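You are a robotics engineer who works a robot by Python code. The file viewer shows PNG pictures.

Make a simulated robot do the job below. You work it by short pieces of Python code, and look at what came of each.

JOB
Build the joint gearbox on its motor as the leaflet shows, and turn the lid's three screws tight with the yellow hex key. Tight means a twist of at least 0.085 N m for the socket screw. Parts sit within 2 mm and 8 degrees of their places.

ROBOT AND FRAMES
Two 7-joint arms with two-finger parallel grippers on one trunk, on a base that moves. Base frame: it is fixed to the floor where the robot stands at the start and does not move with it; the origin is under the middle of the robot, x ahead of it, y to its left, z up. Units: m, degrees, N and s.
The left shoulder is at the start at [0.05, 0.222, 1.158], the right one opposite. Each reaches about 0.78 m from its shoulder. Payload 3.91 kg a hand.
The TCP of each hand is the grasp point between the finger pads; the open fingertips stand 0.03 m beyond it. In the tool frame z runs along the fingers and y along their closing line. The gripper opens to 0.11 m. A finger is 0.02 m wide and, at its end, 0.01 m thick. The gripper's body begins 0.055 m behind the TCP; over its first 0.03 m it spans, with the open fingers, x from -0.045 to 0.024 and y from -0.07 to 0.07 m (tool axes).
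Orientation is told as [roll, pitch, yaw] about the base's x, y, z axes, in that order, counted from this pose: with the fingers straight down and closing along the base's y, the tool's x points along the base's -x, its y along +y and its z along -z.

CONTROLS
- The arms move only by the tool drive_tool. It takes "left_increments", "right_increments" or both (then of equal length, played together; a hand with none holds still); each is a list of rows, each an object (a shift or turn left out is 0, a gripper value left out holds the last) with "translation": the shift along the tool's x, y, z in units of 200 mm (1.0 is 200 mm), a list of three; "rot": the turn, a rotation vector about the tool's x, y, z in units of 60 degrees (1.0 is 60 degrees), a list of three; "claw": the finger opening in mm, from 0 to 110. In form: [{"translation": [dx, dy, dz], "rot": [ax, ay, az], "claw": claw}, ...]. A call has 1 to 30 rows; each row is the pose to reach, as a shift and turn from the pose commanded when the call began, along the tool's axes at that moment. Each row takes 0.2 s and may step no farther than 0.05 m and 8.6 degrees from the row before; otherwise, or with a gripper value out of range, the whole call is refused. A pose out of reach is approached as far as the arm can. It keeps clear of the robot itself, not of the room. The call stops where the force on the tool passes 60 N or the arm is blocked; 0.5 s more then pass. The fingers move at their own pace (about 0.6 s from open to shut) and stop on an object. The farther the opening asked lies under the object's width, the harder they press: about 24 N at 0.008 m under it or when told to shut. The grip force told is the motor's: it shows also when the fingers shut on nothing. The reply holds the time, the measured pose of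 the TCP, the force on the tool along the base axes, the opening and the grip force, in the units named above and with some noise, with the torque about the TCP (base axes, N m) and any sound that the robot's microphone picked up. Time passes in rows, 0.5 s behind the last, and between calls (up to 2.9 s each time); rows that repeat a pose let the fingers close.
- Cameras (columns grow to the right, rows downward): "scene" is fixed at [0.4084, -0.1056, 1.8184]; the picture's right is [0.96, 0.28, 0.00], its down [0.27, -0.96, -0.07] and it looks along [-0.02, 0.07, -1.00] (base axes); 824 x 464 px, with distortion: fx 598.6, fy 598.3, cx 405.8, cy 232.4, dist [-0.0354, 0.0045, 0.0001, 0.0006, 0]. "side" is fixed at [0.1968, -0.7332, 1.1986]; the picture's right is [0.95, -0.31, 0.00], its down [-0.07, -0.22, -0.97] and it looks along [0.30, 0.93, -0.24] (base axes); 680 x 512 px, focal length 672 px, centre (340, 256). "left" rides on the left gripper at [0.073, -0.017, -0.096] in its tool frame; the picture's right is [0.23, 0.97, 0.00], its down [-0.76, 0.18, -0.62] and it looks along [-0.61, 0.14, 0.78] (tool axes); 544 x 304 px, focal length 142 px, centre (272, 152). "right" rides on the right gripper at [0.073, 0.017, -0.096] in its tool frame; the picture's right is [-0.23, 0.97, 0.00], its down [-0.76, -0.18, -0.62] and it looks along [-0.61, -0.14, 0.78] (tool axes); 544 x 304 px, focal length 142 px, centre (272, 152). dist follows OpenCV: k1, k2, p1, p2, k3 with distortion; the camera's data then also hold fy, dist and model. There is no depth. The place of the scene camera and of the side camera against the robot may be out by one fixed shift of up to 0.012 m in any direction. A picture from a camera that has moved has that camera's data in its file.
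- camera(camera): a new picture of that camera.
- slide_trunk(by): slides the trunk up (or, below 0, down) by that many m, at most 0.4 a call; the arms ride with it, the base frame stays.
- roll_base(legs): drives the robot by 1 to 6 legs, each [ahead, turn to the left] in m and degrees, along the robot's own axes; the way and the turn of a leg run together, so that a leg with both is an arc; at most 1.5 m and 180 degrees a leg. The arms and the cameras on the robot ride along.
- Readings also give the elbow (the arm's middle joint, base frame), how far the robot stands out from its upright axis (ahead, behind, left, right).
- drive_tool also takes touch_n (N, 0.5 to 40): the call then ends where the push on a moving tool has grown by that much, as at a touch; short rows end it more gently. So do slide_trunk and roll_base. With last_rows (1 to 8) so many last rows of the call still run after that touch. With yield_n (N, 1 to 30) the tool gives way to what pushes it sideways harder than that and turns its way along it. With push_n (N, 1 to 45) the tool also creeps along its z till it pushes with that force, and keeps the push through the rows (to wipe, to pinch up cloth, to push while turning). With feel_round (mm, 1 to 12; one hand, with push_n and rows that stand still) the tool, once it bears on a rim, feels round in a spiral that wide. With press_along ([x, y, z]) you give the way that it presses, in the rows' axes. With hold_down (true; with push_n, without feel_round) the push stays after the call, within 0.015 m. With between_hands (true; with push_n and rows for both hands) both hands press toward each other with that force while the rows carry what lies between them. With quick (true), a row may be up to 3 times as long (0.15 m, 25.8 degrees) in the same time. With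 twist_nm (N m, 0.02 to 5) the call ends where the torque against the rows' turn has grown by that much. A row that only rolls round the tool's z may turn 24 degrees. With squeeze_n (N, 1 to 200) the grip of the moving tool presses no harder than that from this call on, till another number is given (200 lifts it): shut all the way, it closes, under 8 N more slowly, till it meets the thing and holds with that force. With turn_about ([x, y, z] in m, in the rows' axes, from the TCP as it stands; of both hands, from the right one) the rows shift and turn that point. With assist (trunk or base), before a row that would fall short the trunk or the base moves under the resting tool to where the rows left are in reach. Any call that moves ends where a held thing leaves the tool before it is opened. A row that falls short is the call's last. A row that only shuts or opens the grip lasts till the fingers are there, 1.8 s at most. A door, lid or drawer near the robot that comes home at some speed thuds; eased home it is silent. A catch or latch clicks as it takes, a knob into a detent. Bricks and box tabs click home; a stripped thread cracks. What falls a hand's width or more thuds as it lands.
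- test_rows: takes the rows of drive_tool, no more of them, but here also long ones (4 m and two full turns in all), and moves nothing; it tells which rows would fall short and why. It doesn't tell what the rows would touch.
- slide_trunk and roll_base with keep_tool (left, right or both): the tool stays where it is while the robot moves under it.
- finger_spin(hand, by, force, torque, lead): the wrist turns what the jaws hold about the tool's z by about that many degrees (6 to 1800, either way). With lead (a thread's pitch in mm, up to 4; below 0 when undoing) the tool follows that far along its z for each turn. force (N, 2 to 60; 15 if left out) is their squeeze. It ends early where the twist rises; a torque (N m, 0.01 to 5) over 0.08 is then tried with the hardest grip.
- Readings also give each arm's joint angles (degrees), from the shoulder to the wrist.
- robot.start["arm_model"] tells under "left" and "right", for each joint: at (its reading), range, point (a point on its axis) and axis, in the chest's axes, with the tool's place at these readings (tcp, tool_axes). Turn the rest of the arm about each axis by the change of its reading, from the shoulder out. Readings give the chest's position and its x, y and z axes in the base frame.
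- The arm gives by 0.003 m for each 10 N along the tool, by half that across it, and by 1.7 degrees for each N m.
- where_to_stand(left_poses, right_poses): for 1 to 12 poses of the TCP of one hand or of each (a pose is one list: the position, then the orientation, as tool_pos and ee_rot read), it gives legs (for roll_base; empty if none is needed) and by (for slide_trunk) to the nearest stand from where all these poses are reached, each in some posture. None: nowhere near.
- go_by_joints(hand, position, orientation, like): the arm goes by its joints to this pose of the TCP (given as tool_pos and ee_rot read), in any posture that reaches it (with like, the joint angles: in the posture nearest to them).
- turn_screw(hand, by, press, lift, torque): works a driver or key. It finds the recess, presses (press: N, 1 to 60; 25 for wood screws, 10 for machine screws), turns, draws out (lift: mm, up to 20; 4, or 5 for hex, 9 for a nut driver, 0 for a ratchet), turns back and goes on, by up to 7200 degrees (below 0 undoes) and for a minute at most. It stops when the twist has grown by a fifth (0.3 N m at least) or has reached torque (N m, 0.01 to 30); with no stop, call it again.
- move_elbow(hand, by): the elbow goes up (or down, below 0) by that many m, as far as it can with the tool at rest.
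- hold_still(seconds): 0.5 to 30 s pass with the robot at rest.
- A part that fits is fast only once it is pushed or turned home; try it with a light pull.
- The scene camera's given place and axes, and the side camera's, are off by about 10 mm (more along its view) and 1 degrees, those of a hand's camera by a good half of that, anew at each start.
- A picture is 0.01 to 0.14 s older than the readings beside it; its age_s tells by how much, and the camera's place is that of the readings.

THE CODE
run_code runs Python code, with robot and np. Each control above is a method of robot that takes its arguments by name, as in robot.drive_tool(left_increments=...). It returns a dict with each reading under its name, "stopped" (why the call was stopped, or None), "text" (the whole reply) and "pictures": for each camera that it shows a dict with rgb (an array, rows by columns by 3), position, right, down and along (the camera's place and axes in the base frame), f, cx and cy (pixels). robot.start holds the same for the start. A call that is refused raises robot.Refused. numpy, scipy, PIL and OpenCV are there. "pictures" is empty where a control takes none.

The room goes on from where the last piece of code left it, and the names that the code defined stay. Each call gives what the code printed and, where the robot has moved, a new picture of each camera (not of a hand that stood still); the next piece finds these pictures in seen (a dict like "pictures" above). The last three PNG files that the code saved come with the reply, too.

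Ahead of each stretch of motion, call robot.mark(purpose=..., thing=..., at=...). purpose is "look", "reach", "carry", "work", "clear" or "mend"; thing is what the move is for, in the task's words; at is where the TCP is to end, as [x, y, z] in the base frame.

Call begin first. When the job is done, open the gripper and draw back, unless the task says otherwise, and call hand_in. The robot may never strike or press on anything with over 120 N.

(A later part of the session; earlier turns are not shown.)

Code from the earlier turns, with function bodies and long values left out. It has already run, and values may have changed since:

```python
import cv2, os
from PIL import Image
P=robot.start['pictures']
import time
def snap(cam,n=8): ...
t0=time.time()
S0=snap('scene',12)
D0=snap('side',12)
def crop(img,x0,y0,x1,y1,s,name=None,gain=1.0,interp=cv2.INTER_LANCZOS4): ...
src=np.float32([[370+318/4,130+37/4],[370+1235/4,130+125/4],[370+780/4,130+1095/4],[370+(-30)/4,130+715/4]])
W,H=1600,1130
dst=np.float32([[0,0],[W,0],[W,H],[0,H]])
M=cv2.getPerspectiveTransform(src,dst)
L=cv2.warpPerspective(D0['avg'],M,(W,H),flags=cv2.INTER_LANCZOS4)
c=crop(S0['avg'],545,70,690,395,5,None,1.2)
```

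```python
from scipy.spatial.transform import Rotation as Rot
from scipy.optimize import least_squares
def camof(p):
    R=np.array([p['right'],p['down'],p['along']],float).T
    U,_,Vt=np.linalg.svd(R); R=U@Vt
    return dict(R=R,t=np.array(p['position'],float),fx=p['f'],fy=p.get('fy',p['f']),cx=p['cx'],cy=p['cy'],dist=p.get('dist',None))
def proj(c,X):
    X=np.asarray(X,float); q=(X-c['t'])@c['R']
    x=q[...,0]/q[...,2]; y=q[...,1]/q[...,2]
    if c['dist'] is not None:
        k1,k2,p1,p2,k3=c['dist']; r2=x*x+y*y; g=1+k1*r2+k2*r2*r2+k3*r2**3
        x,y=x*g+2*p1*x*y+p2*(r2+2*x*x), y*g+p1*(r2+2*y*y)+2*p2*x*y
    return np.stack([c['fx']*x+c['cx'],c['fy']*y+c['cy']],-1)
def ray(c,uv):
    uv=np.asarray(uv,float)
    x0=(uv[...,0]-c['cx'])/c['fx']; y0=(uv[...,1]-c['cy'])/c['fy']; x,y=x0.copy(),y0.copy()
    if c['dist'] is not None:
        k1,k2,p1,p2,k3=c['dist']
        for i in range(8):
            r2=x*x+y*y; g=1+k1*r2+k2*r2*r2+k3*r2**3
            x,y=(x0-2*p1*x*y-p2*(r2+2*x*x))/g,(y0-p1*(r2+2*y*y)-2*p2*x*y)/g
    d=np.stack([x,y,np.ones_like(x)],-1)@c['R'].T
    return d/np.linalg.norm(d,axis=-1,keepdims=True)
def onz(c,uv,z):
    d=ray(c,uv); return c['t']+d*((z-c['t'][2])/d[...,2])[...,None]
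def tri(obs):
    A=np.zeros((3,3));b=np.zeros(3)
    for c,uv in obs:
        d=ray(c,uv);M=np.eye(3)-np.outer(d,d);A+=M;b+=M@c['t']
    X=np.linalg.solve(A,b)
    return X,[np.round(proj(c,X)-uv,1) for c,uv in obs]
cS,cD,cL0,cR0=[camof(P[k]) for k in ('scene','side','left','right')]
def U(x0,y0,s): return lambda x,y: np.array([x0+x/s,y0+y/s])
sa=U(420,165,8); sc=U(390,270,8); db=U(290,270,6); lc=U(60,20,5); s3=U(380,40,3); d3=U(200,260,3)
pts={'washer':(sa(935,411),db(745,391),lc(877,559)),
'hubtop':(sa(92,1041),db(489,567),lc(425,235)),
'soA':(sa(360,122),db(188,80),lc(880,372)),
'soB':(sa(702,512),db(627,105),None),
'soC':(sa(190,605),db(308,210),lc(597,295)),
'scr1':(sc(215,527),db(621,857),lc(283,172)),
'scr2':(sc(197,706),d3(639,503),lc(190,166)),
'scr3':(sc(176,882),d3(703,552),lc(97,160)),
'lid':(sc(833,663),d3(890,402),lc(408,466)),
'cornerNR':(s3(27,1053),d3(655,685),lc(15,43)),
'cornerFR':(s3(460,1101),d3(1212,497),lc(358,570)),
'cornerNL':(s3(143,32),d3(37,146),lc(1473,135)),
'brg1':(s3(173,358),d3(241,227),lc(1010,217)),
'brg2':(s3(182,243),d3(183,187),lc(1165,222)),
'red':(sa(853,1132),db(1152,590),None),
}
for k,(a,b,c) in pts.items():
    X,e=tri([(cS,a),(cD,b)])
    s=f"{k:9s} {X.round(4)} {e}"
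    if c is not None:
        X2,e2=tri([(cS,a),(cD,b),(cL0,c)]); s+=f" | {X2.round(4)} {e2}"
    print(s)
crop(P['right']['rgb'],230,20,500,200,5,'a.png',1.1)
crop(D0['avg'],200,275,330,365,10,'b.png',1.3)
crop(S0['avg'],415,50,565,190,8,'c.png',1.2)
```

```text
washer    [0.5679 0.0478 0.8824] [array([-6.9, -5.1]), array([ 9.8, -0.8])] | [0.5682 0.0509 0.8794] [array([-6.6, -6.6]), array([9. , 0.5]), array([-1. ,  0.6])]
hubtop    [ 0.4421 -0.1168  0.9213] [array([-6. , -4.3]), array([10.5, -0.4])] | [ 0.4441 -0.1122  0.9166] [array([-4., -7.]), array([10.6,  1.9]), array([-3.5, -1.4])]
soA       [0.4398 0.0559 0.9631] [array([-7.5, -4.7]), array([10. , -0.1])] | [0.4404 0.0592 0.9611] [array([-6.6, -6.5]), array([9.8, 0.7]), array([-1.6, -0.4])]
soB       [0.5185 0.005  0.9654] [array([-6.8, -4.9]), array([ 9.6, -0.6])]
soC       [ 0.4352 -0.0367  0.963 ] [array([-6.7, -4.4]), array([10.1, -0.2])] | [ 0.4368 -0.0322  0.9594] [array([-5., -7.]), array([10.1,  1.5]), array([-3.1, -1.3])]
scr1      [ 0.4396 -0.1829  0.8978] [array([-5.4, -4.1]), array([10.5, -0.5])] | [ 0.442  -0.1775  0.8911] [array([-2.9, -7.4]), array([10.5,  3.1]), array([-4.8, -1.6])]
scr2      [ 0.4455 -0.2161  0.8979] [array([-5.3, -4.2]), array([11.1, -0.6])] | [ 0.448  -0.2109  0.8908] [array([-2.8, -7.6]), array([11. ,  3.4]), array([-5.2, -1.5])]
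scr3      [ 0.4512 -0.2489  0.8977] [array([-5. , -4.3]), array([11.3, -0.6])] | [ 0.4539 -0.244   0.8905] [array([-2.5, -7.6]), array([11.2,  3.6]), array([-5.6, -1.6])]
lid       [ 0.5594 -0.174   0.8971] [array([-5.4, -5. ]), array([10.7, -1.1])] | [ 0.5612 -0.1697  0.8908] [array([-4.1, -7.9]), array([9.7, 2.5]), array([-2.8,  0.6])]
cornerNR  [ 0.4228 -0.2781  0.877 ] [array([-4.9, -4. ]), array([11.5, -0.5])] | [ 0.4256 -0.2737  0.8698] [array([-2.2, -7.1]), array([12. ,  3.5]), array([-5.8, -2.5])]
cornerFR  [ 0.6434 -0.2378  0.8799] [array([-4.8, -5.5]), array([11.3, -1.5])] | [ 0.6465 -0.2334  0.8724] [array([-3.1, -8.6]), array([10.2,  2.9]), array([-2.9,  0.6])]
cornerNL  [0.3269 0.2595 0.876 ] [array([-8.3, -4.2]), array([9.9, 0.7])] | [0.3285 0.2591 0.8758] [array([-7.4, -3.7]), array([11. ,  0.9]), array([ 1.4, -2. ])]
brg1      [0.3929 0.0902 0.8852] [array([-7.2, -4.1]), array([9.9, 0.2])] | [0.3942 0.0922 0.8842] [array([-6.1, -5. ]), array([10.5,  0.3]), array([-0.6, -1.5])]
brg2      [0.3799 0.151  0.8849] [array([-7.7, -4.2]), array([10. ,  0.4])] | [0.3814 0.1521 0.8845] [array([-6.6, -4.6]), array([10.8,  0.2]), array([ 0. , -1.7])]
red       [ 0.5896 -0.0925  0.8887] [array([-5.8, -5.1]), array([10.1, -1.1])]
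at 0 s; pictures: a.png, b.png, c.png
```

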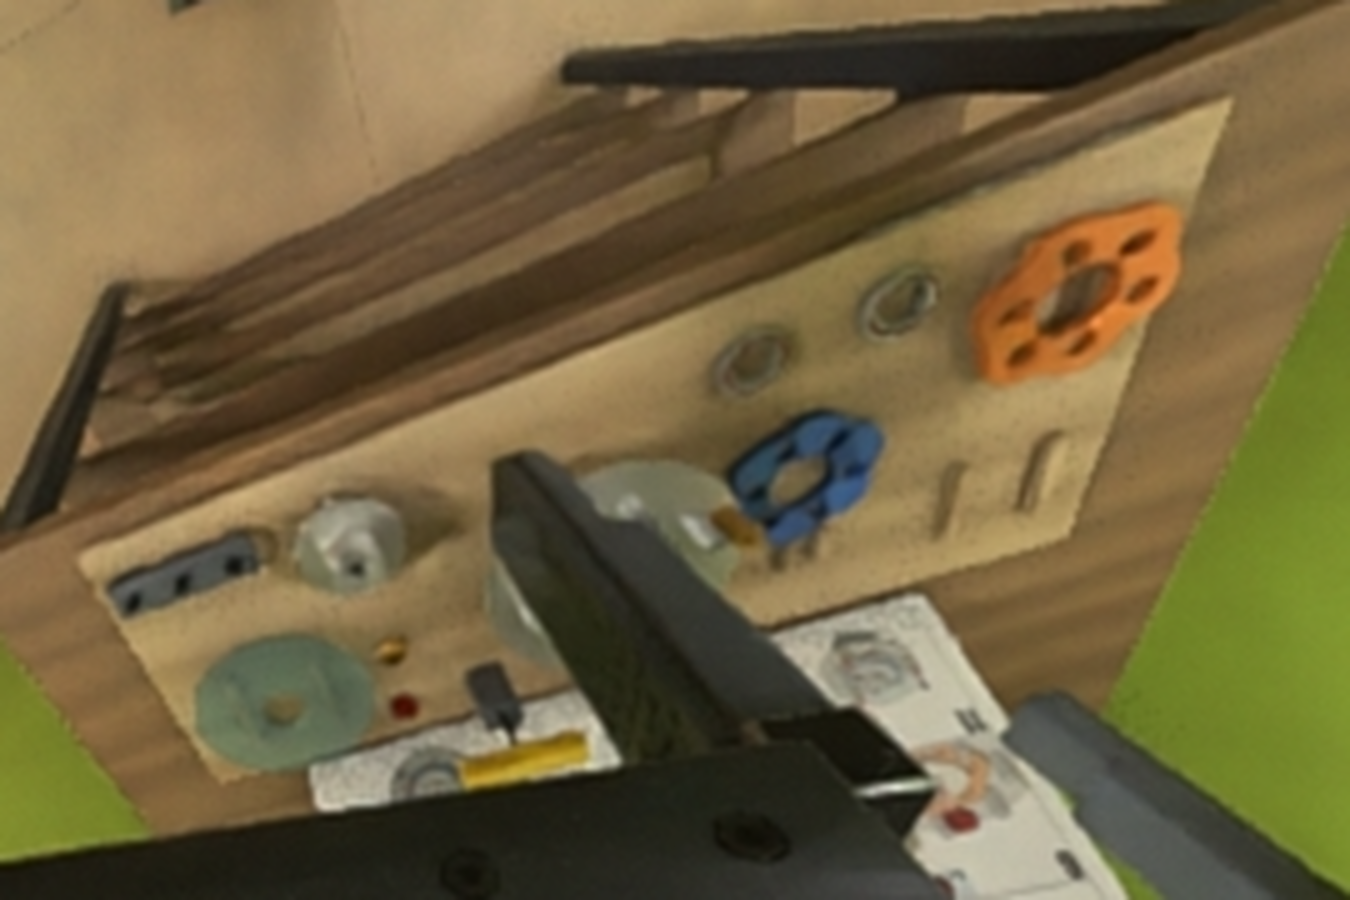

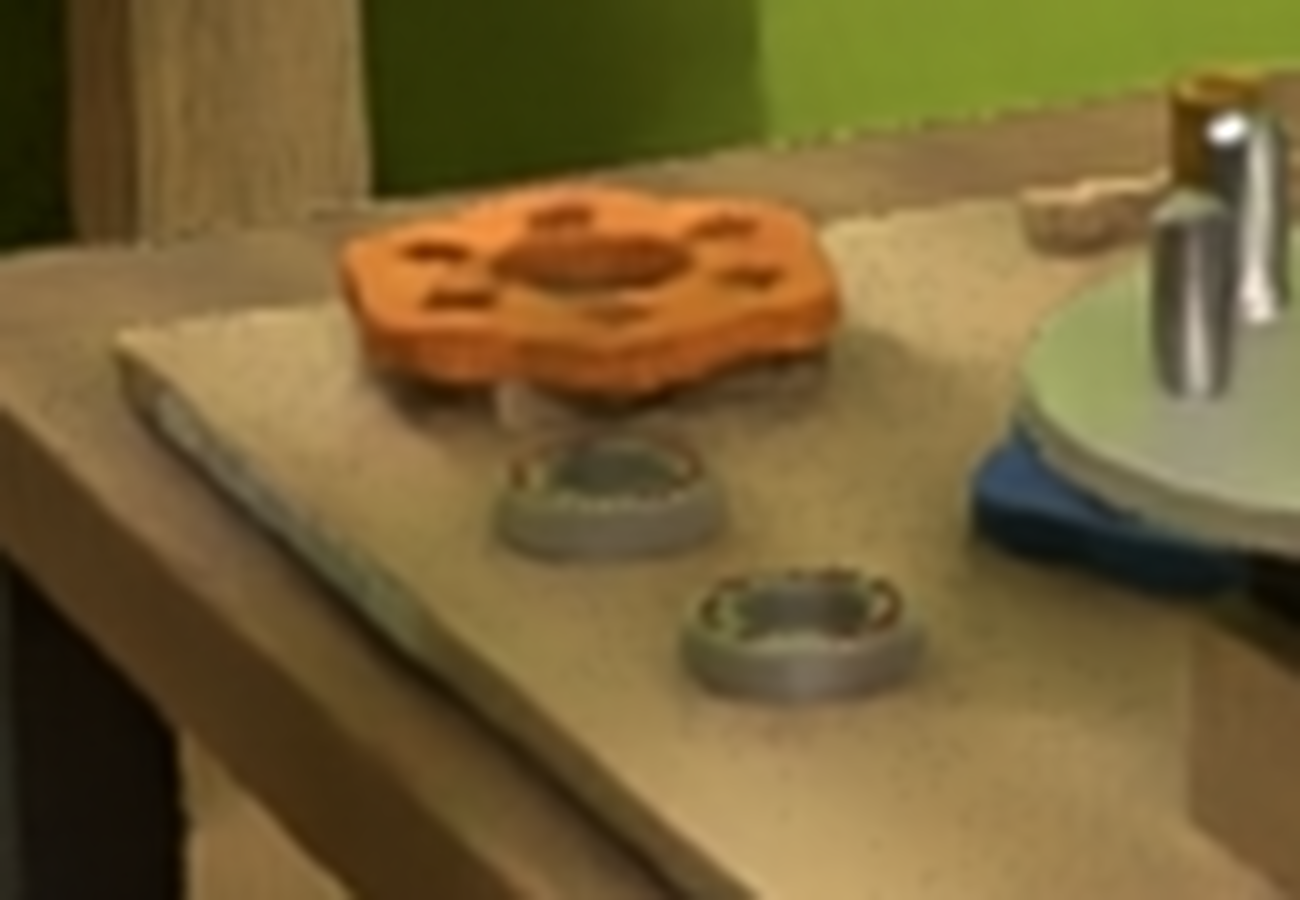

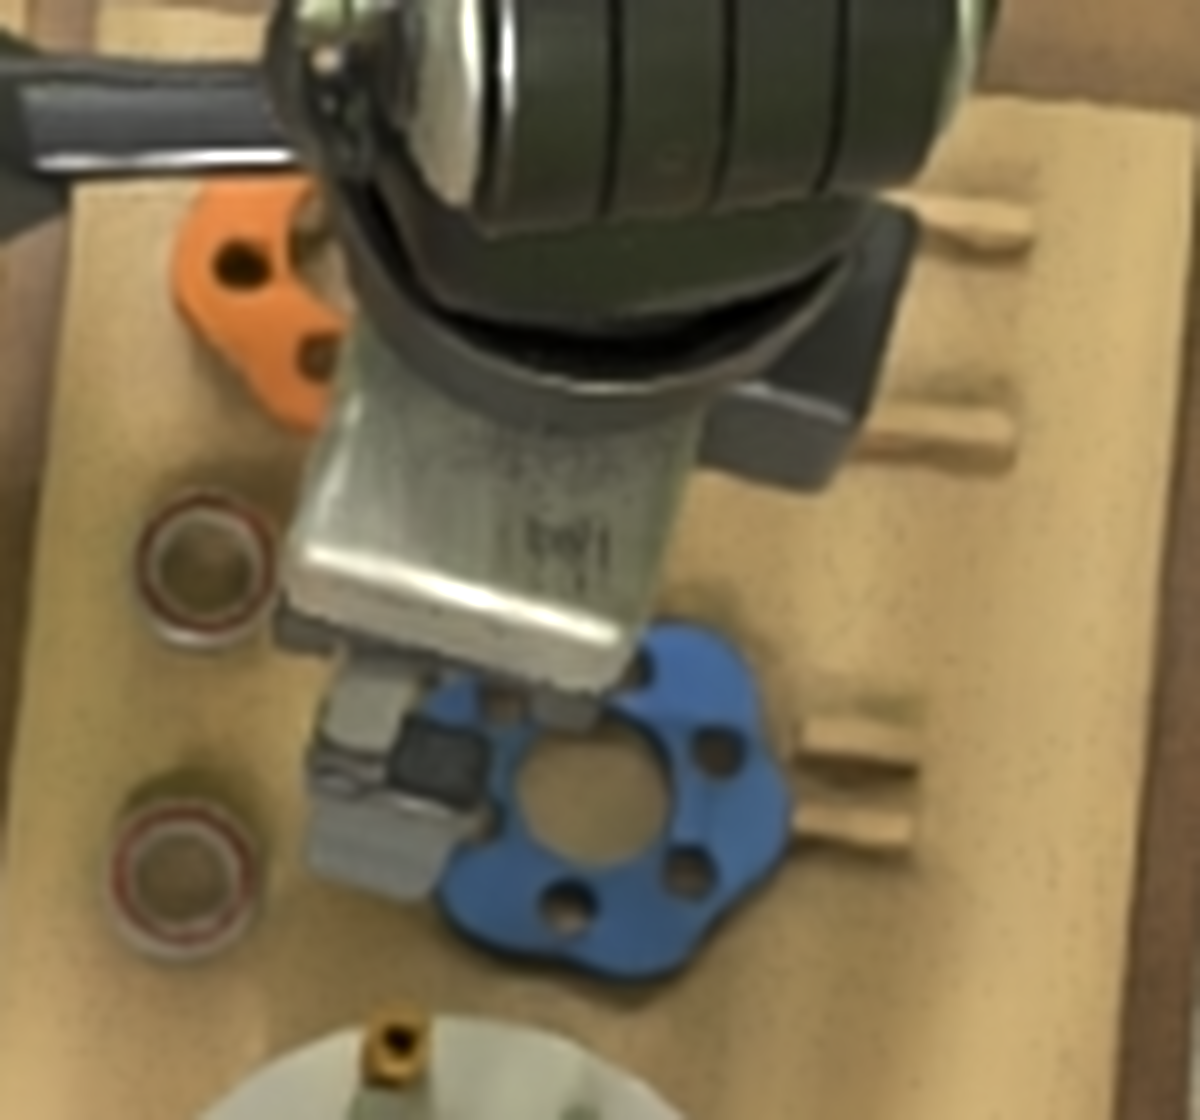

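```python
for cam in ('left','left','left','right','right'):
    r=robot.camera(camera=cam); p=r['pictures'][cam]
    print(r.keys()); print(r['text']); print(p['position'],p['right'],p['down'],p['along'],p['f'])
    if cam=='left': L0=p
    else: R0=p
crop(L0['rgb'],0,0,544,304,3,'a.png',1.4)
crop(R0['rgb'],0,0,544,304,3,'b.png',1.4)
crop(D0['avg'],190,60,350,210,8,'c.png',1.6)
```

```text
dict_keys(['stopped', 'text', 'taken', 'pictures'])
taken
[0.3555 0.1044 1.2083] [-2.279e-01  9.737e-01 -8.000e-04] [0.7618 0.1788 0.6226] [ 0.6064  0.1414 -0.7825] 142.1
dict_keys(['stopped', 'text', 'taken', 'pictures'])
taken
[0.3555 0.1044 1.2083] [-2.279e-01  9.737e-01 -8.000e-04] [0.7618 0.1788 0.6226] [ 0.6064  0.1414 -0.7825] 142.1
dict_keys(['stopped', 'text', 'taken', 'pictures'])
taken
[0.3555 0.1044 1.2083] [-2.279e-01  9.737e-01 -8.000e-04] [0.7618 0.1788 0.6226] [ 0.6064  0.1414 -0.7825] 142.1
dict_keys(['stopped', 'text', 'taken', 'pictures'])
taken
[ 0.2279 -0.1473  1.2379] [ 2.261e-01  9.741e-01 -7.000e-04] [ 0.7619 -0.1764  0.6232] [ 0.6069 -0.1414 -0.782 ] 142.1
dict_keys(['stopped', 'text', 'taken', 'pictures'])
taken
[ 0.2279 -0.1473  1.2379] [ 2.261e-01  9.741e-01 -7.000e-04] [ 0.7619 -0.1764  0.6232] [ 0.6069 -0.1414 -0.782 ] 142.1
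at 0 s; pictures: a.png, b.png, c.png
```

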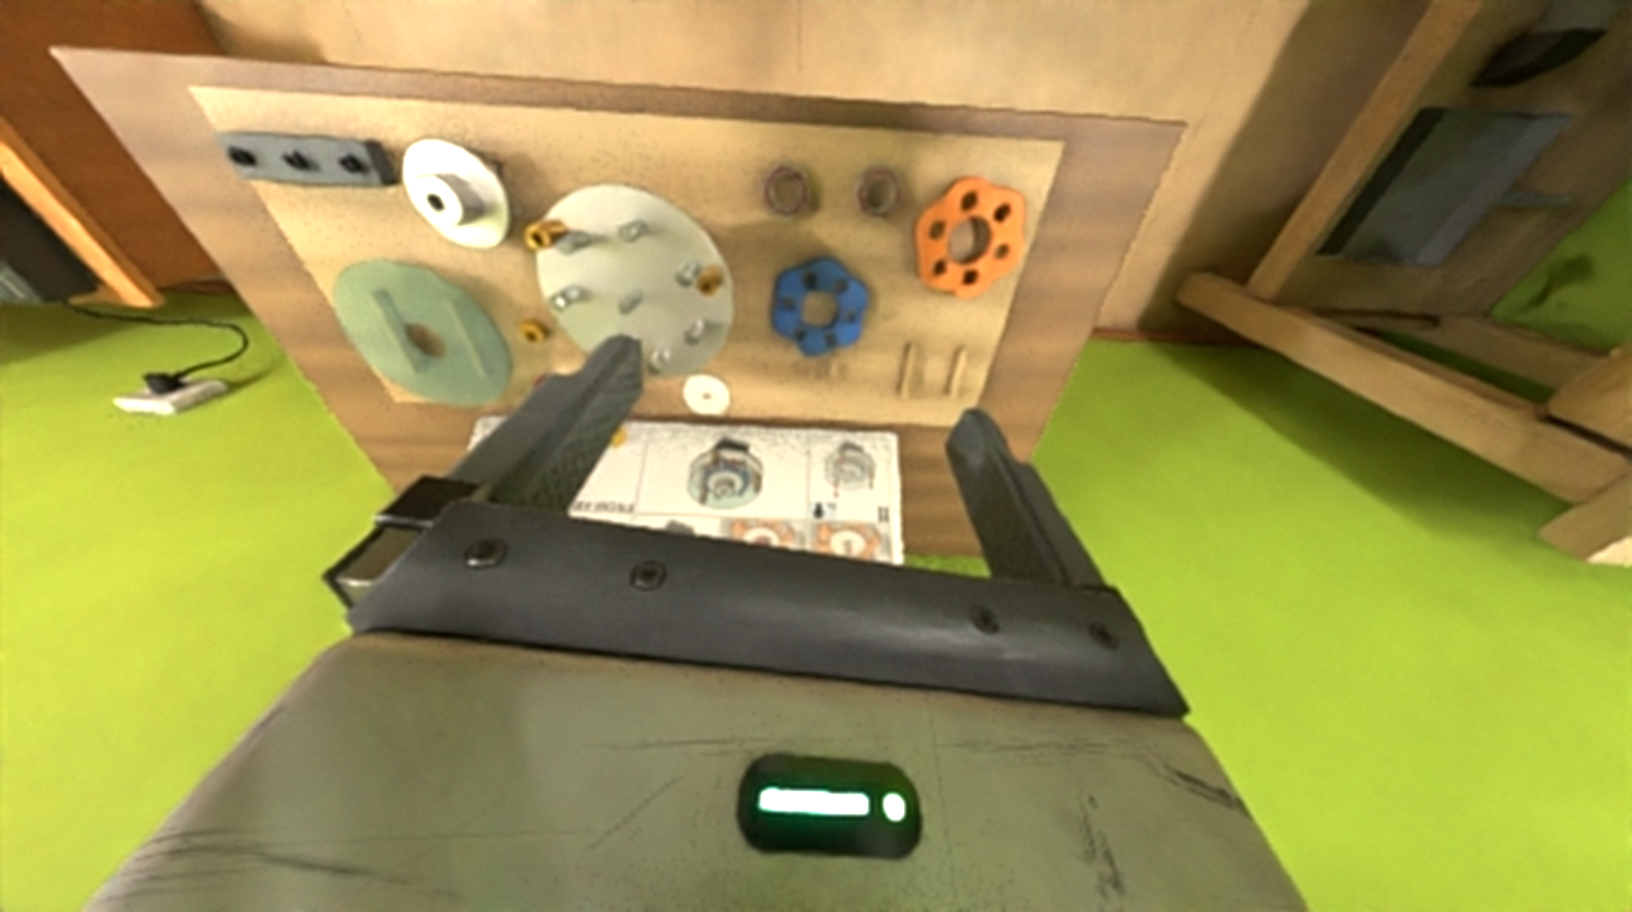

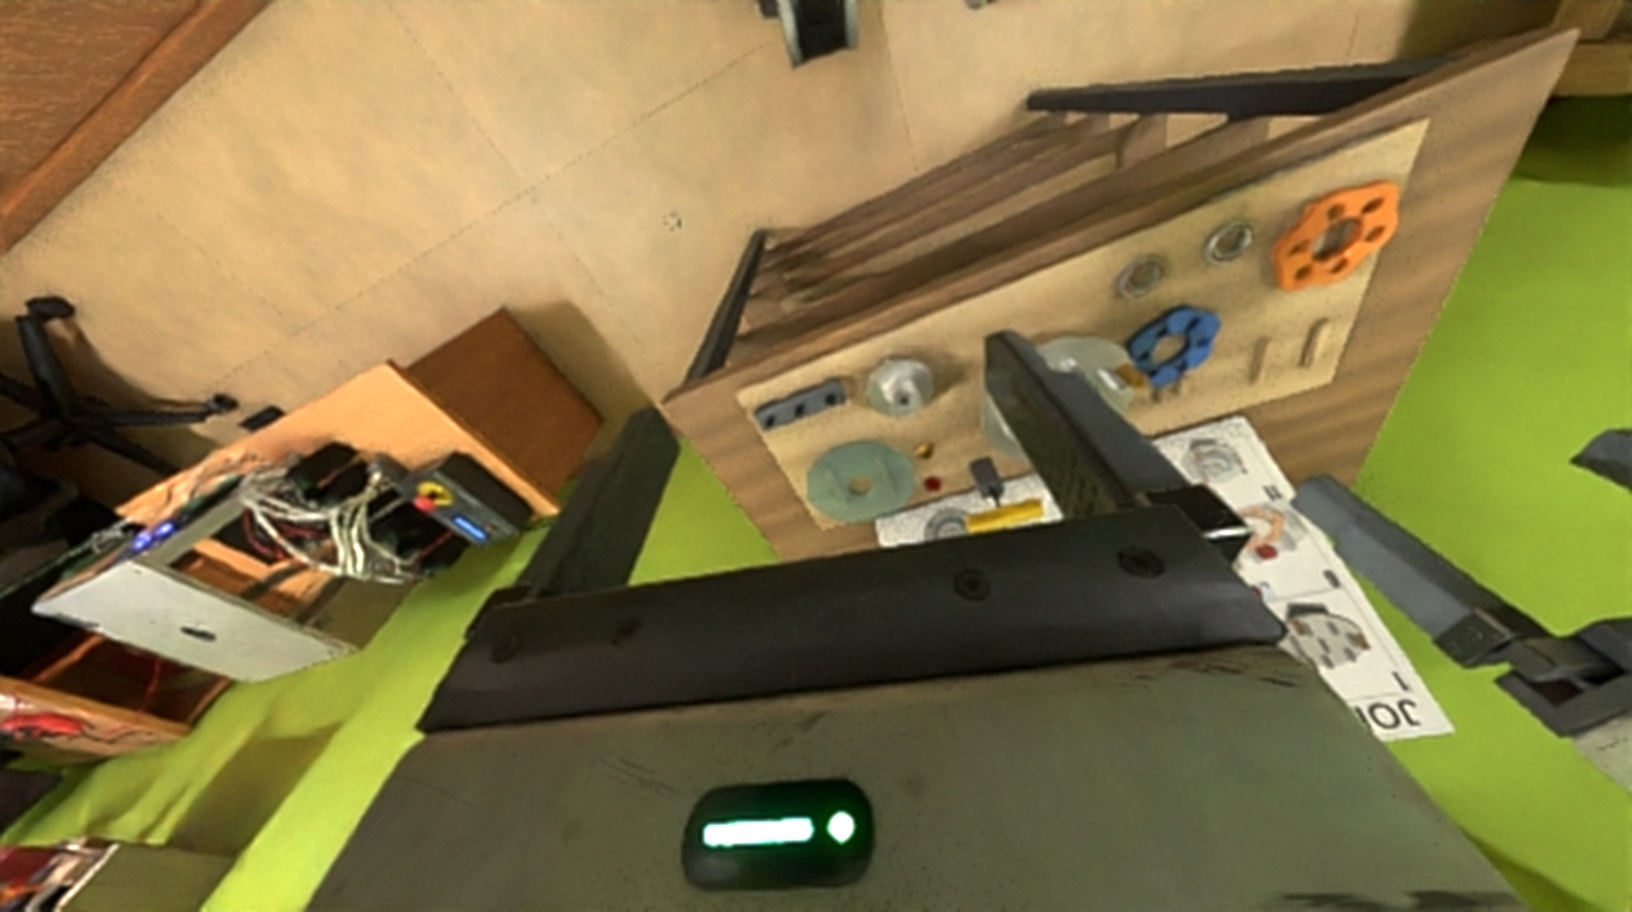

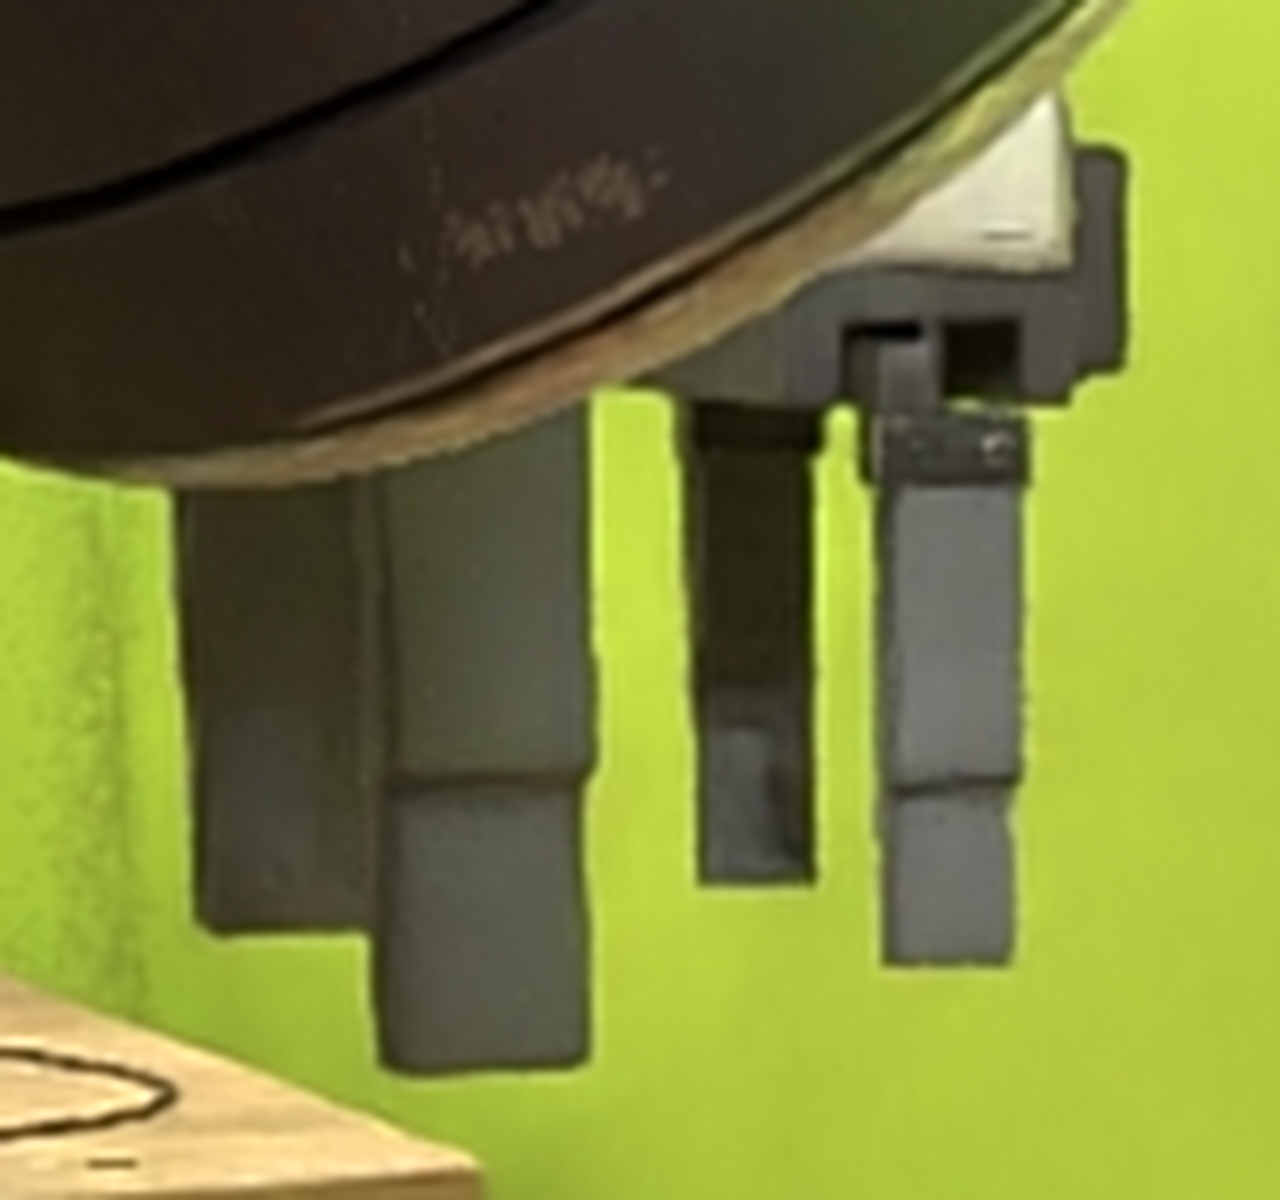

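```python
def Rtool(rpy):
    return Rot.from_euler('xyz',rpy,degrees=True).as_matrix()@np.diag([-1.,1,-1])
def rpy_of(R):
    return Rot.from_matrix(R@np.diag([-1.,1,-1])).as_euler('xyz',degrees=True)
st=robot.start
for h,c in (('left',cL0),('right',cR0)):
    am=st['arm_model'][h]
    Rt=np.array(am['tool_axes']).T; 
    for pos in (np.array(st[h+'_tool_pos']),np.array(am['tcp'])+np.array(st['chest position'])):
        print(h,pos,(Rt.T@(c['t']-pos)).round(4))
    print((Rt.T@c['R']).round(4))
def grid(img,x0,y0,x1,y1,s,name=None,gain=1.0,step=10,gam=1.0):
    c=np.asarray(img,np.float32)[y0:y1,x0:x1]
    c=cv2.resize(c,None,fx=s,fy=s,interpolation=cv2.INTER_CUBIC)
    c=np.clip(255*(np.clip(c*gain,0,255)/255)**gam,0,255).astype(np.uint8)
    if name: Image.fromarray(c).save(name)
    return c
a=grid(L0['rgb'],170,100,230,160,10,None,1.5,gam=.7); b=grid(L0['rgb'],305,125,365,185,10,None,1.5,gam=.7)
c=grid(R0['rgb'],185,125,245,185,10,None,1.5,gam=.7); d=grid(R0['rgb'],320,100,380,160,10,None,1.5,gam=.7)
Image.fromarray(np.vstack([np.hstack([a,b]),np.hstack([c,d])])).save('a.png')
grid(R0['rgb'],420,130,544,250,10,'b.png',1.5,gam=.7)
```

```text
left [0.4277 0.1223 1.1127] [ 0.0722 -0.0179 -0.0956]
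left [0.428  0.1225 1.1123] [ 0.0725 -0.0181 -0.096 ]
[[ 2.272e-01 -7.619e-01 -6.066e-01]
 [ 9.738e-01  1.780e-01  1.412e-01]
 [ 4.000e-04 -6.228e-01  7.824e-01]]
right [ 0.299  -0.1639  1.1415] [ 0.0711  0.0166 -0.0964]
right [ 0.2995 -0.1638  1.1414] [ 0.0716  0.0165 -0.0965]
[[-2.262e-01 -7.618e-01 -6.070e-01]
 [ 9.741e-01 -1.765e-01 -1.415e-01]
 [ 7.000e-04 -6.233e-01  7.820e-01]]
at 0 s; pictures: a.png, b.png
```

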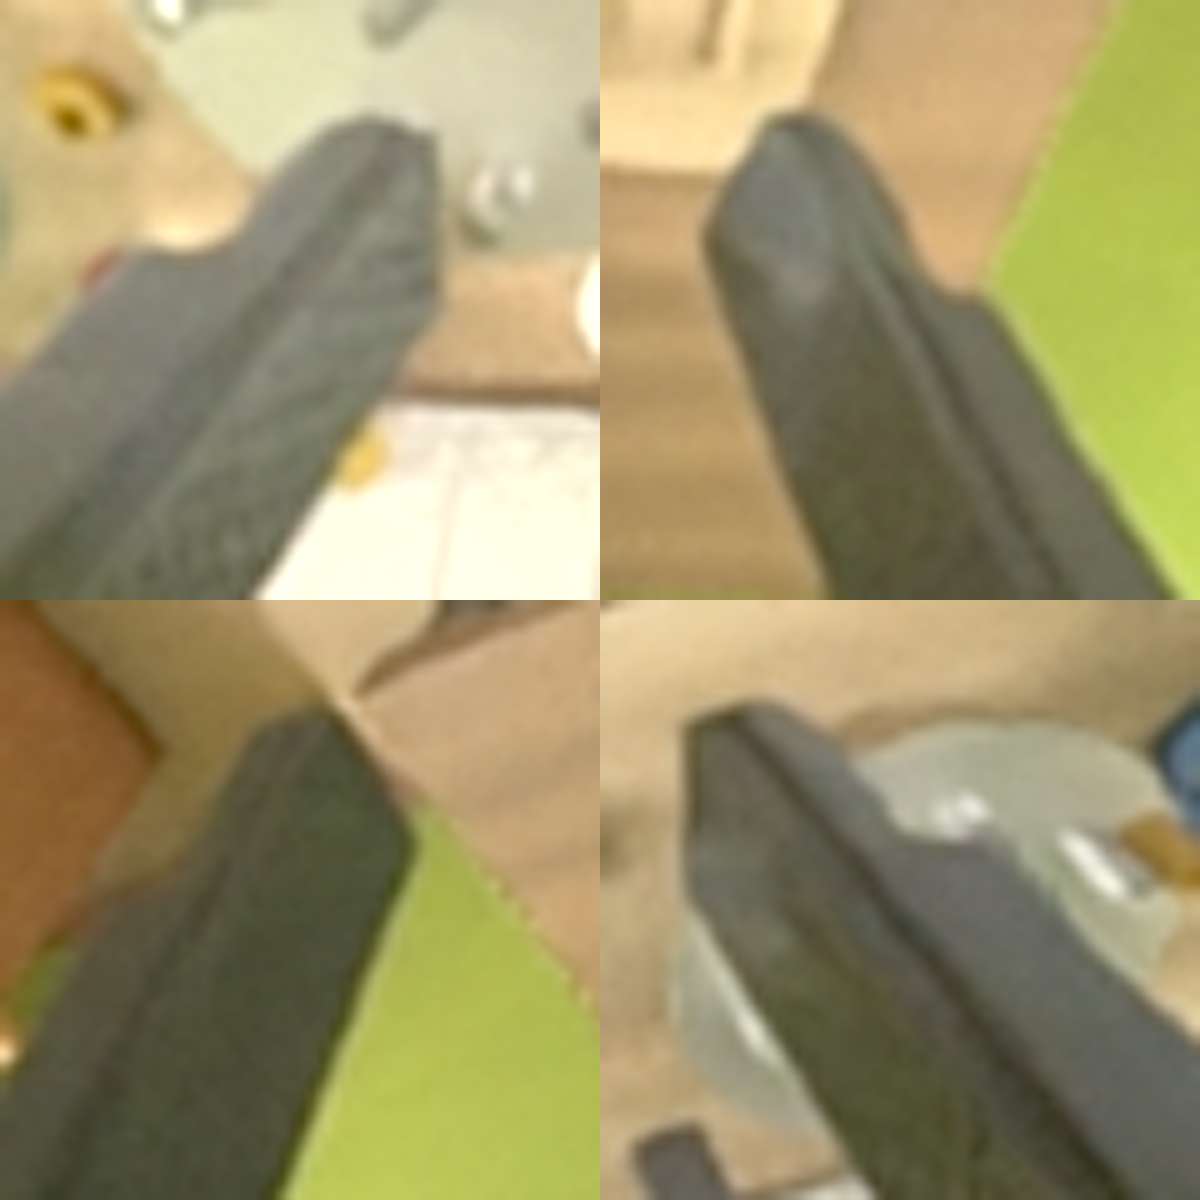

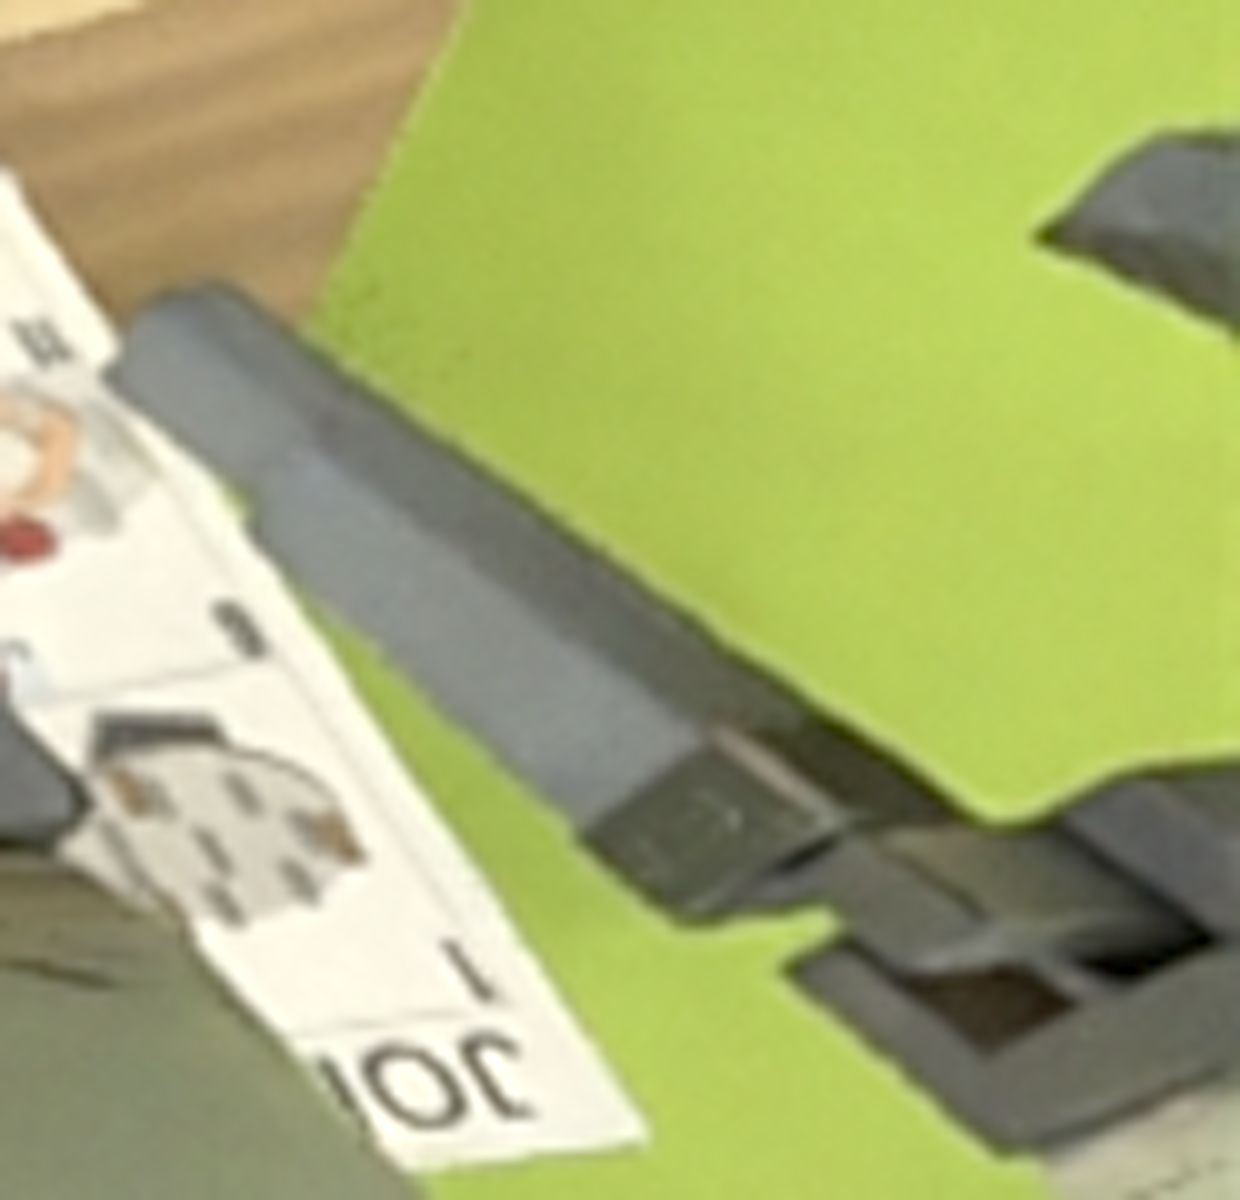

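```python
rc=U(230,20,5); l3=U(0,0,3); d8=U(190,60,8); d10=U(200,275,10); s8=U(415,50,8)
OBS={ # name: {cam:uv}
'washer':dict(S=sa(935,411),D=db(745,391),L=lc(877,559)),
'hubtop':dict(S=sa(92,1041),D=db(489,567),L=lc(425,235),R=rc(355,569)),
'soA':dict(S=sa(360,122),D=d10(1218,88),L=lc(880,372)),
'soB':dict(S=sa(702,512),D=db(627,108)),
'soC':dict(S=sa(190,605),D=db(308,210),L=lc(597,295)),
'scr1':dict(S=sc(215,527),D=db(621,857),L=lc(283,172),R=rc(238,564)),
'scr2':dict(S=sc(197,706),D=d3(639,503),L=lc(190,166),R=rc(182,583)),
'scr3':dict(S=sc(176,882),D=d3(703,552),L=lc(97,160),R=rc(132,602)),
'lid':dict(S=sc(833,663),D=d3(890,402),L=lc(408,466),R=rc(283,708)),
'cNR':dict(S=s3(27,1053),D=d3(655,685),L=lc(15,43),R=rc(78,553)),
'cFR':dict(S=s3(460,1101),D=d3(1212,497),L=lc(358,570),R=rc(222,783)),
'cNL':dict(S=s3(143,32),D=d10(115,340),L=lc(1473,135),R=rc(1232,98)),
'cFL':dict(S=s3(556,72),R=rc(1070,535)),
'brg1':dict(S=s8(183,875),D=d10(802,610),L=lc(1010,217),R=rc(752,362)),
'brg2':dict(S=s8(206,565),D=d10(608,475),L=lc(1165,222),R=rc(899,302)),
'red':dict(S=sa(853,1132),D=db(1152,590),R=rc(404,706)),
'orange':dict(D=d10(592,260),L=lc(1317,300),R=rc(1080,299)),
'blue':dict(S=s8(598,782),L=lc(1066,415),R=rc(802,482)),
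'tNR':dict(S=(374,441.5),L=l3(52,47),R=l3(663,400)),
'tNL':dict(S=(424.5,4.5),D=(188,301.5),L=l3(1187,122),R=l3(1578,28)),
'leafTL':dict(D=(370+318/4,130+37/4),R=(420+64.8,130+114)),
'leafBL':dict(S=s3(574,200),L=lc(1194,622),R=rc(922,594)),
'leafBR':dict(S=s3(504,971),L=lc(497,597),R=rc(310,765)),
}
TL=(np.array([0.428,0.1223,1.1124]),np.array(st['arm_model']['left']['tool_axes']).T)
TR=(np.array([0.2996,-0.1639,1.1415]),np.array(st['arm_model']['right']['tool_axes']).T)
MN={'left':(np.array([0.073,-0.017,-0.096]),TL[1].T@cL0['R']),'right':(np.array([0.073,0.017,-0.096]),TR[1].T@cR0['R'])}
def pert(c,p):
    c=dict(c); c['t']=c['t']+p[:3]; c['R']=Rot.from_rotvec(p[3:6]).as_matrix()@c['R']; return c
def handcam(h,T,m):
    t=MN[h][0]+m[:3]; R=Rot.from_rotvec(m[3:6]).as_matrix()@MN[h][1]
    return dict(R=T[1]@R,t=T[0]+T[1]@t,fx=142.1,fy=142.1,cx=272.,cy=152.,dist=None)
FT=[('L',TL,[.01,-.055,.03],(213.5,113.5)),('L',TL,[-.01,-.055,.03],(214,130.5)),('L',TL,[.01,.055,.03],(322,136.8)),('L',TL,[-.01,.055,.03],(315.3,148.8)),
('R',TR,[.01,-.055,.03],(218.5,135.3)),('R',TR,[-.01,-.055,.03],(226.6,149.2)),('R',TR,[.01,.055,.03],(328.5,112)),('R',TR,[-.01,.055,.03],(328.7,129)),
('D',TL,[.01,.055,.03],d8(703,885)),('D',TL,[-.01,.055,.03],d8(817,885)),('D',TL,[.01,-.063,.03],d8(890,965)),('D',TL,[-.01,-.063,.03],d8(1012,965)),
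('D',TR,[.01,.055,.03],d8(203,935)),('D',TR,[.01,-.063,.03],d8(385,1077)),('D',TR,[-.01,-.063,.03],d8(590,1070)),
('R',TL,[-.01,-.063,.03],(420+10.5,130+37.5)),('R',TL,[-.01,.055,.03],(420+103.5,130+23.8))]
names=list(OBS)
def cams(x): return dict(S=pert(cS,x[0:6]),D=pert(cD,x[6:12]),L=handcam('left',TL,x[12:18]),R=handcam('right',TR,x[18:24]))
C=cams(np.zeros(24))
X0=np.array([tri([(C[k],np.array(v)) for k,v in OBS[n].items()])[0] for n in names])
def res(x,verbose=False):
    C=cams(x); X=x[24:].reshape(-1,3); r=[]
    for n,Xi in zip(names,X):
        e={k:proj(C[k],Xi)-np.array(v) for k,v in OBS[n].items()}
        r+=[v/0.5 for v in e.values()]
        if verbose: print(n,Xi.round(4),{k:v.round(1).tolist() for k,v in e.items()})
    for k,T,p,uv in FT:
        e=proj(C[k],T[0]+T[1]@np.array(p))-np.array(uv); r.append(e/0.8)
        if verbose: print(k,p,e.round(1))
    sg=np.array(([.012]*3+[.015]*3)*2+([.005]*3+[.009]*3)*2)
    r.append(x[:24]/sg)
    g=lambda n:X[names.index(n)][2]
    r.append(np.array([g('cNR')-g('cFR'),g('cNR')-g('cNL'),g('cNL')-g('cFL'),g('tNR')-g('tNL'),g('soA')-g('soB'),g('soA')-g('soC'),g('scr1')-g('scr3'),g('brg1')-g('brg2')])/0.0005)
    return np.concatenate(r)
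o=least_squares(res,np.r_[np.zeros(24),X0.ravel()],loss='soft_l1',x_scale=0.01)
res(o.x,True); print(o.x[:24].reshape(4,6).round(4))
cov=np.linalg.inv(o.jac.T@o.jac); print(np.sqrt(np.diag(cov))[:30].reshape(-1,6).round(4))
BA0=o.x.copy(); C0=cams(BA0); X1={n:p for n,p in zip(names,BA0[24:].reshape(-1,3))}
```

```text
washer [0.5736 0.0529 0.8646] {'S': [0.0, 0.1], 'D': [-0.0, -0.0], 'L': [0.1, -0.1]}
hubtop [ 0.4456 -0.1145  0.9057] {'S': [-0.1, 0.2], 'D': [0.2, -0.0], 'L': [0.0, -0.1], 'R': [0.6, -0.2]}
soA [0.444  0.061  0.9477] {'S': [-0.0, -0.1], 'D': [-0.3, -0.2], 'L': [-0.6, 0.4]}
soB [0.5238 0.0095 0.948 ] {'S': [0.3, 0.1], 'D': [-0.3, 0.5]}
soC [ 0.4391 -0.0328  0.9478] {'S': [0.2, -0.1], 'D': [-0.0, 0.1], 'L': [-0.1, -0.1]}
scr1 [ 0.4431 -0.1804  0.8812] {'S': [0.4, -0.3], 'D': [-0.2, 0.1], 'L': [-0.4, 0.2], 'R': [-0.2, 0.1]}
scr2 [ 0.4488 -0.2143  0.8813] {'S': [-0.0, -0.3], 'D': [0.0, 0.2], 'L': [-0.4, 0.1], 'R': [0.3, 0.1]}
scr3 [ 0.4544 -0.2477  0.8812] {'S': [-0.0, -0.2], 'D': [0.1, 0.1], 'L': [-0.1, 0.1], 'R': [0.1, -0.0]}
lid [ 0.5641 -0.1728  0.8798] {'S': [-0.2, 0.3], 'D': [-0.0, -0.1], 'L': [0.3, 0.2], 'R': [0.2, -0.1]}
cNR [ 0.4254 -0.2775  0.8609] {'S': [-0.2, -0.0], 'D': [0.1, -0.2], 'L': [0.2, -0.1], 'R': [-0.8, 0.2]}
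cFR [ 0.6497 -0.2372  0.861 ] {'S': [0.2, 0.2], 'D': [-0.1, -0.0], 'L': [0.4, -0.4], 'R': [-0.5, -0.3]}
cNL [0.3289 0.2681 0.861 ] {'S': [-0.2, -0.6], 'D': [0.3, -0.1], 'L': [-0.1, 0.0], 'R': [-0.4, -0.3]}
cFL [0.5522 0.31   0.8611] {'S': [-0.1, -0.3], 'R': [-0.5, 0.1]}
brg1 [0.396  0.0957 0.869 ] {'S': [-0.2, 0.1], 'D': [0.0, 0.2], 'L': [-0.0, 0.1], 'R': [0.7, 0.2]}
brg2 [0.383  0.1579 0.869 ] {'S': [-0.1, 0.1], 'D': [0.1, 0.2], 'L': [-0.1, -0.2], 'R': [0.9, 0.5]}
red [ 0.5952 -0.0897  0.8705] {'S': [0.1, 0.2], 'D': [-0.3, 0.1], 'R': [0.3, 0.7]}
orange [0.3953 0.2287 0.8789] {'D': [-0.3, -0.1], 'L': [0.1, 0.2], 'R': [-0.2, 0.1]}
blue [0.4708 0.1372 0.8689] {'S': [-0.1, 0.3], 'L': [0.1, 0.3], 'R': [0.2, -0.3]}
tNR [ 0.4256 -0.3614  0.8497] {'S': [0.0, -0.3], 'L': [-0.0, -0.1], 'R': [-0.5, 1.0]}
tNL [0.3009 0.3469 0.8498] {'S': [-0.1, 0.2], 'D': [0.2, 1.4], 'L': [-0.0, 0.0], 'R': [0.5, 0.1]}
leafTL [0.7335 0.2751 1.1123] {'D': [0.1, -0.3], 'R': [0.0, -0.5]}
leafBL [0.581  0.2437 0.8576] {'S': [-0.0, 0.3], 'L': [0.3, 0.6], 'R': [0.1, -0.4]}
leafBR [ 0.6537 -0.1659  0.8594] {'S': [0.0, -0.1], 'L': [0.1, -0.3], 'R': [-0.2, 0.8]}
L [0.01, -0.055, 0.03] [ 0.6 -1. ]
L [-0.01, -0.055, 0.03] [0.6 0.1]
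L [0.01, 0.055, 0.03] [ 0.2 -1.7]
L [-0.01, 0.055, 0.03] [-0.8  1.1]
R [0.01, -0.055, 0.03] [ 0.2 -0.9]
R [-0.01, -0.055, 0.03] [ 0.3 -0. ]
R [0.01, 0.055, 0.03] [-0.7 -1. ]
R [-0.01, 0.055, 0.03] [-1.1  0.3]
D [0.01, 0.055, 0.03] [ 0.5 -0.4]
D [-0.01, 0.055, 0.03] [ 0.2 -0.9]
D [0.01, -0.063, 0.03] [-0.2 -0.1]
D [-0.01, -0.063, 0.03] [ 0.1 -0.8]
D [0.01, 0.055, 0.03] [0. 0.]
D [0.01, -0.063, 0.03] [0.2 0.1]
D [-0.01, -0.063, 0.03] [ 0.1 -0.2]
R [-0.01, -0.063, 0.03] [0.7 0.2]
R [-0.01, 0.055, 0.03] [-0.3  0.4]
[[ 0.0008  0.0024 -0.004   0.0042  0.0092  0.0091]
 [ 0.0029 -0.005  -0.0103 -0.002   0.0008 -0.0132]
 [ 0.0022  0.004  -0.0018  0.0062 -0.0006  0.0048]
 [ 0.0019 -0.0008  0.0002 -0.0035 -0.0157  0.0027]]
[[0.0055 0.0051 0.0027 0.0056 0.0062 0.0024]
 [0.0012 0.0033 0.0013 0.0016 0.0028 0.0017]
 [0.001  0.0008 0.0008 0.0031 0.0041 0.0024]
 [0.0008 0.0009 0.0011 0.0027 0.0034 0.0023]
 [0.0014 0.0012 0.0016 0.001  0.0009 0.0012]]
at 0 s; pictures: none, as the robot has not moved
```

```python
def stretch(c,lo=None,hi=None):
    c=c.astype(np.float32)
    lo=np.percentile(c,0.5) if lo is None else lo; hi=np.percentile(c,99.5) if hi is None else hi
    return np.clip((c-lo)/(hi-lo)*255,0,255).astype(np.uint8)
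def zoom(img,uv,r,size=500,st=True,interp=cv2.INTER_LANCZOS4):
    s=size/(2*r)
    M=np.array([[1/s,0,uv[0]-r+0.5/s-0.5],[0,1/s,uv[1]-r+0.5/s-0.5]])
    c=cv2.warpAffine(np.asarray(img,np.float32),M,(size,size),flags=interp|cv2.WARP_INVERSE_MAP)
    return stretch(c) if st else np.clip(c,0,255).astype(np.uint8)
def tile(ims,n,name):
    ims=list(ims)
    while len(ims)%n: ims.append(np.zeros_like(ims[0]))
    Image.fromarray(np.vstack([np.hstack(ims[i:i+n]) for i in range(0,len(ims),n)])).save(name)
IM0=dict(S=S0['avg'],D=D0['avg'],L=L0['rgb'],R=R0['rgb'])
ctr=(X1['soA']+X1['soB']+X1['soC'])/3; print(ctr,[ (np.linalg.norm((X1[k]-ctr)[:2]).round(4),np.degrees(np.arctan2(*(X1[k]-ctr)[1::-1])).round(1)) for k in ('soA','soB','soC')])
brass=onz(C0['S'],sa(590,1078),0.869); print(brass)
ims=[]
for X,rr in ((ctr-[0,0,.008],(10,20,10)),(brass,(10,15,10)),(X1['red'],(10,15,10))):
    for k,r in zip('SDL',rr):
        if k=='L' and X is X1['red']: k='R'
        ims.append(zoom(IM0[k],proj(C0[k],X),r,420))
tile(ims,3,'a.png')
tile([zoom(IM0['D'],(370+x/4,130+y/4),r,600) for x,y,r in ((425,250,25),(580,280,25),(965,380,32),(617,838,32))],2,'b.png')
tile([zoom(IM0['S'],s3(x,y),r,600) for x,y,r in ((580,810,26),(612,500,26),(735,405,26),(745,250,26))],2,'c.png')
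```

```text
[0.46899599 0.01258655 0.94782368] [(np.float64(0.0545), np.float64(117.3)), (np.float64(0.0549), np.float64(-3.2)), (np.float64(0.0543), np.float64(-123.3))]
[ 0.54290901 -0.09381759  0.869     ]
at 0 s; pictures: a.png, b.png, c.png
```

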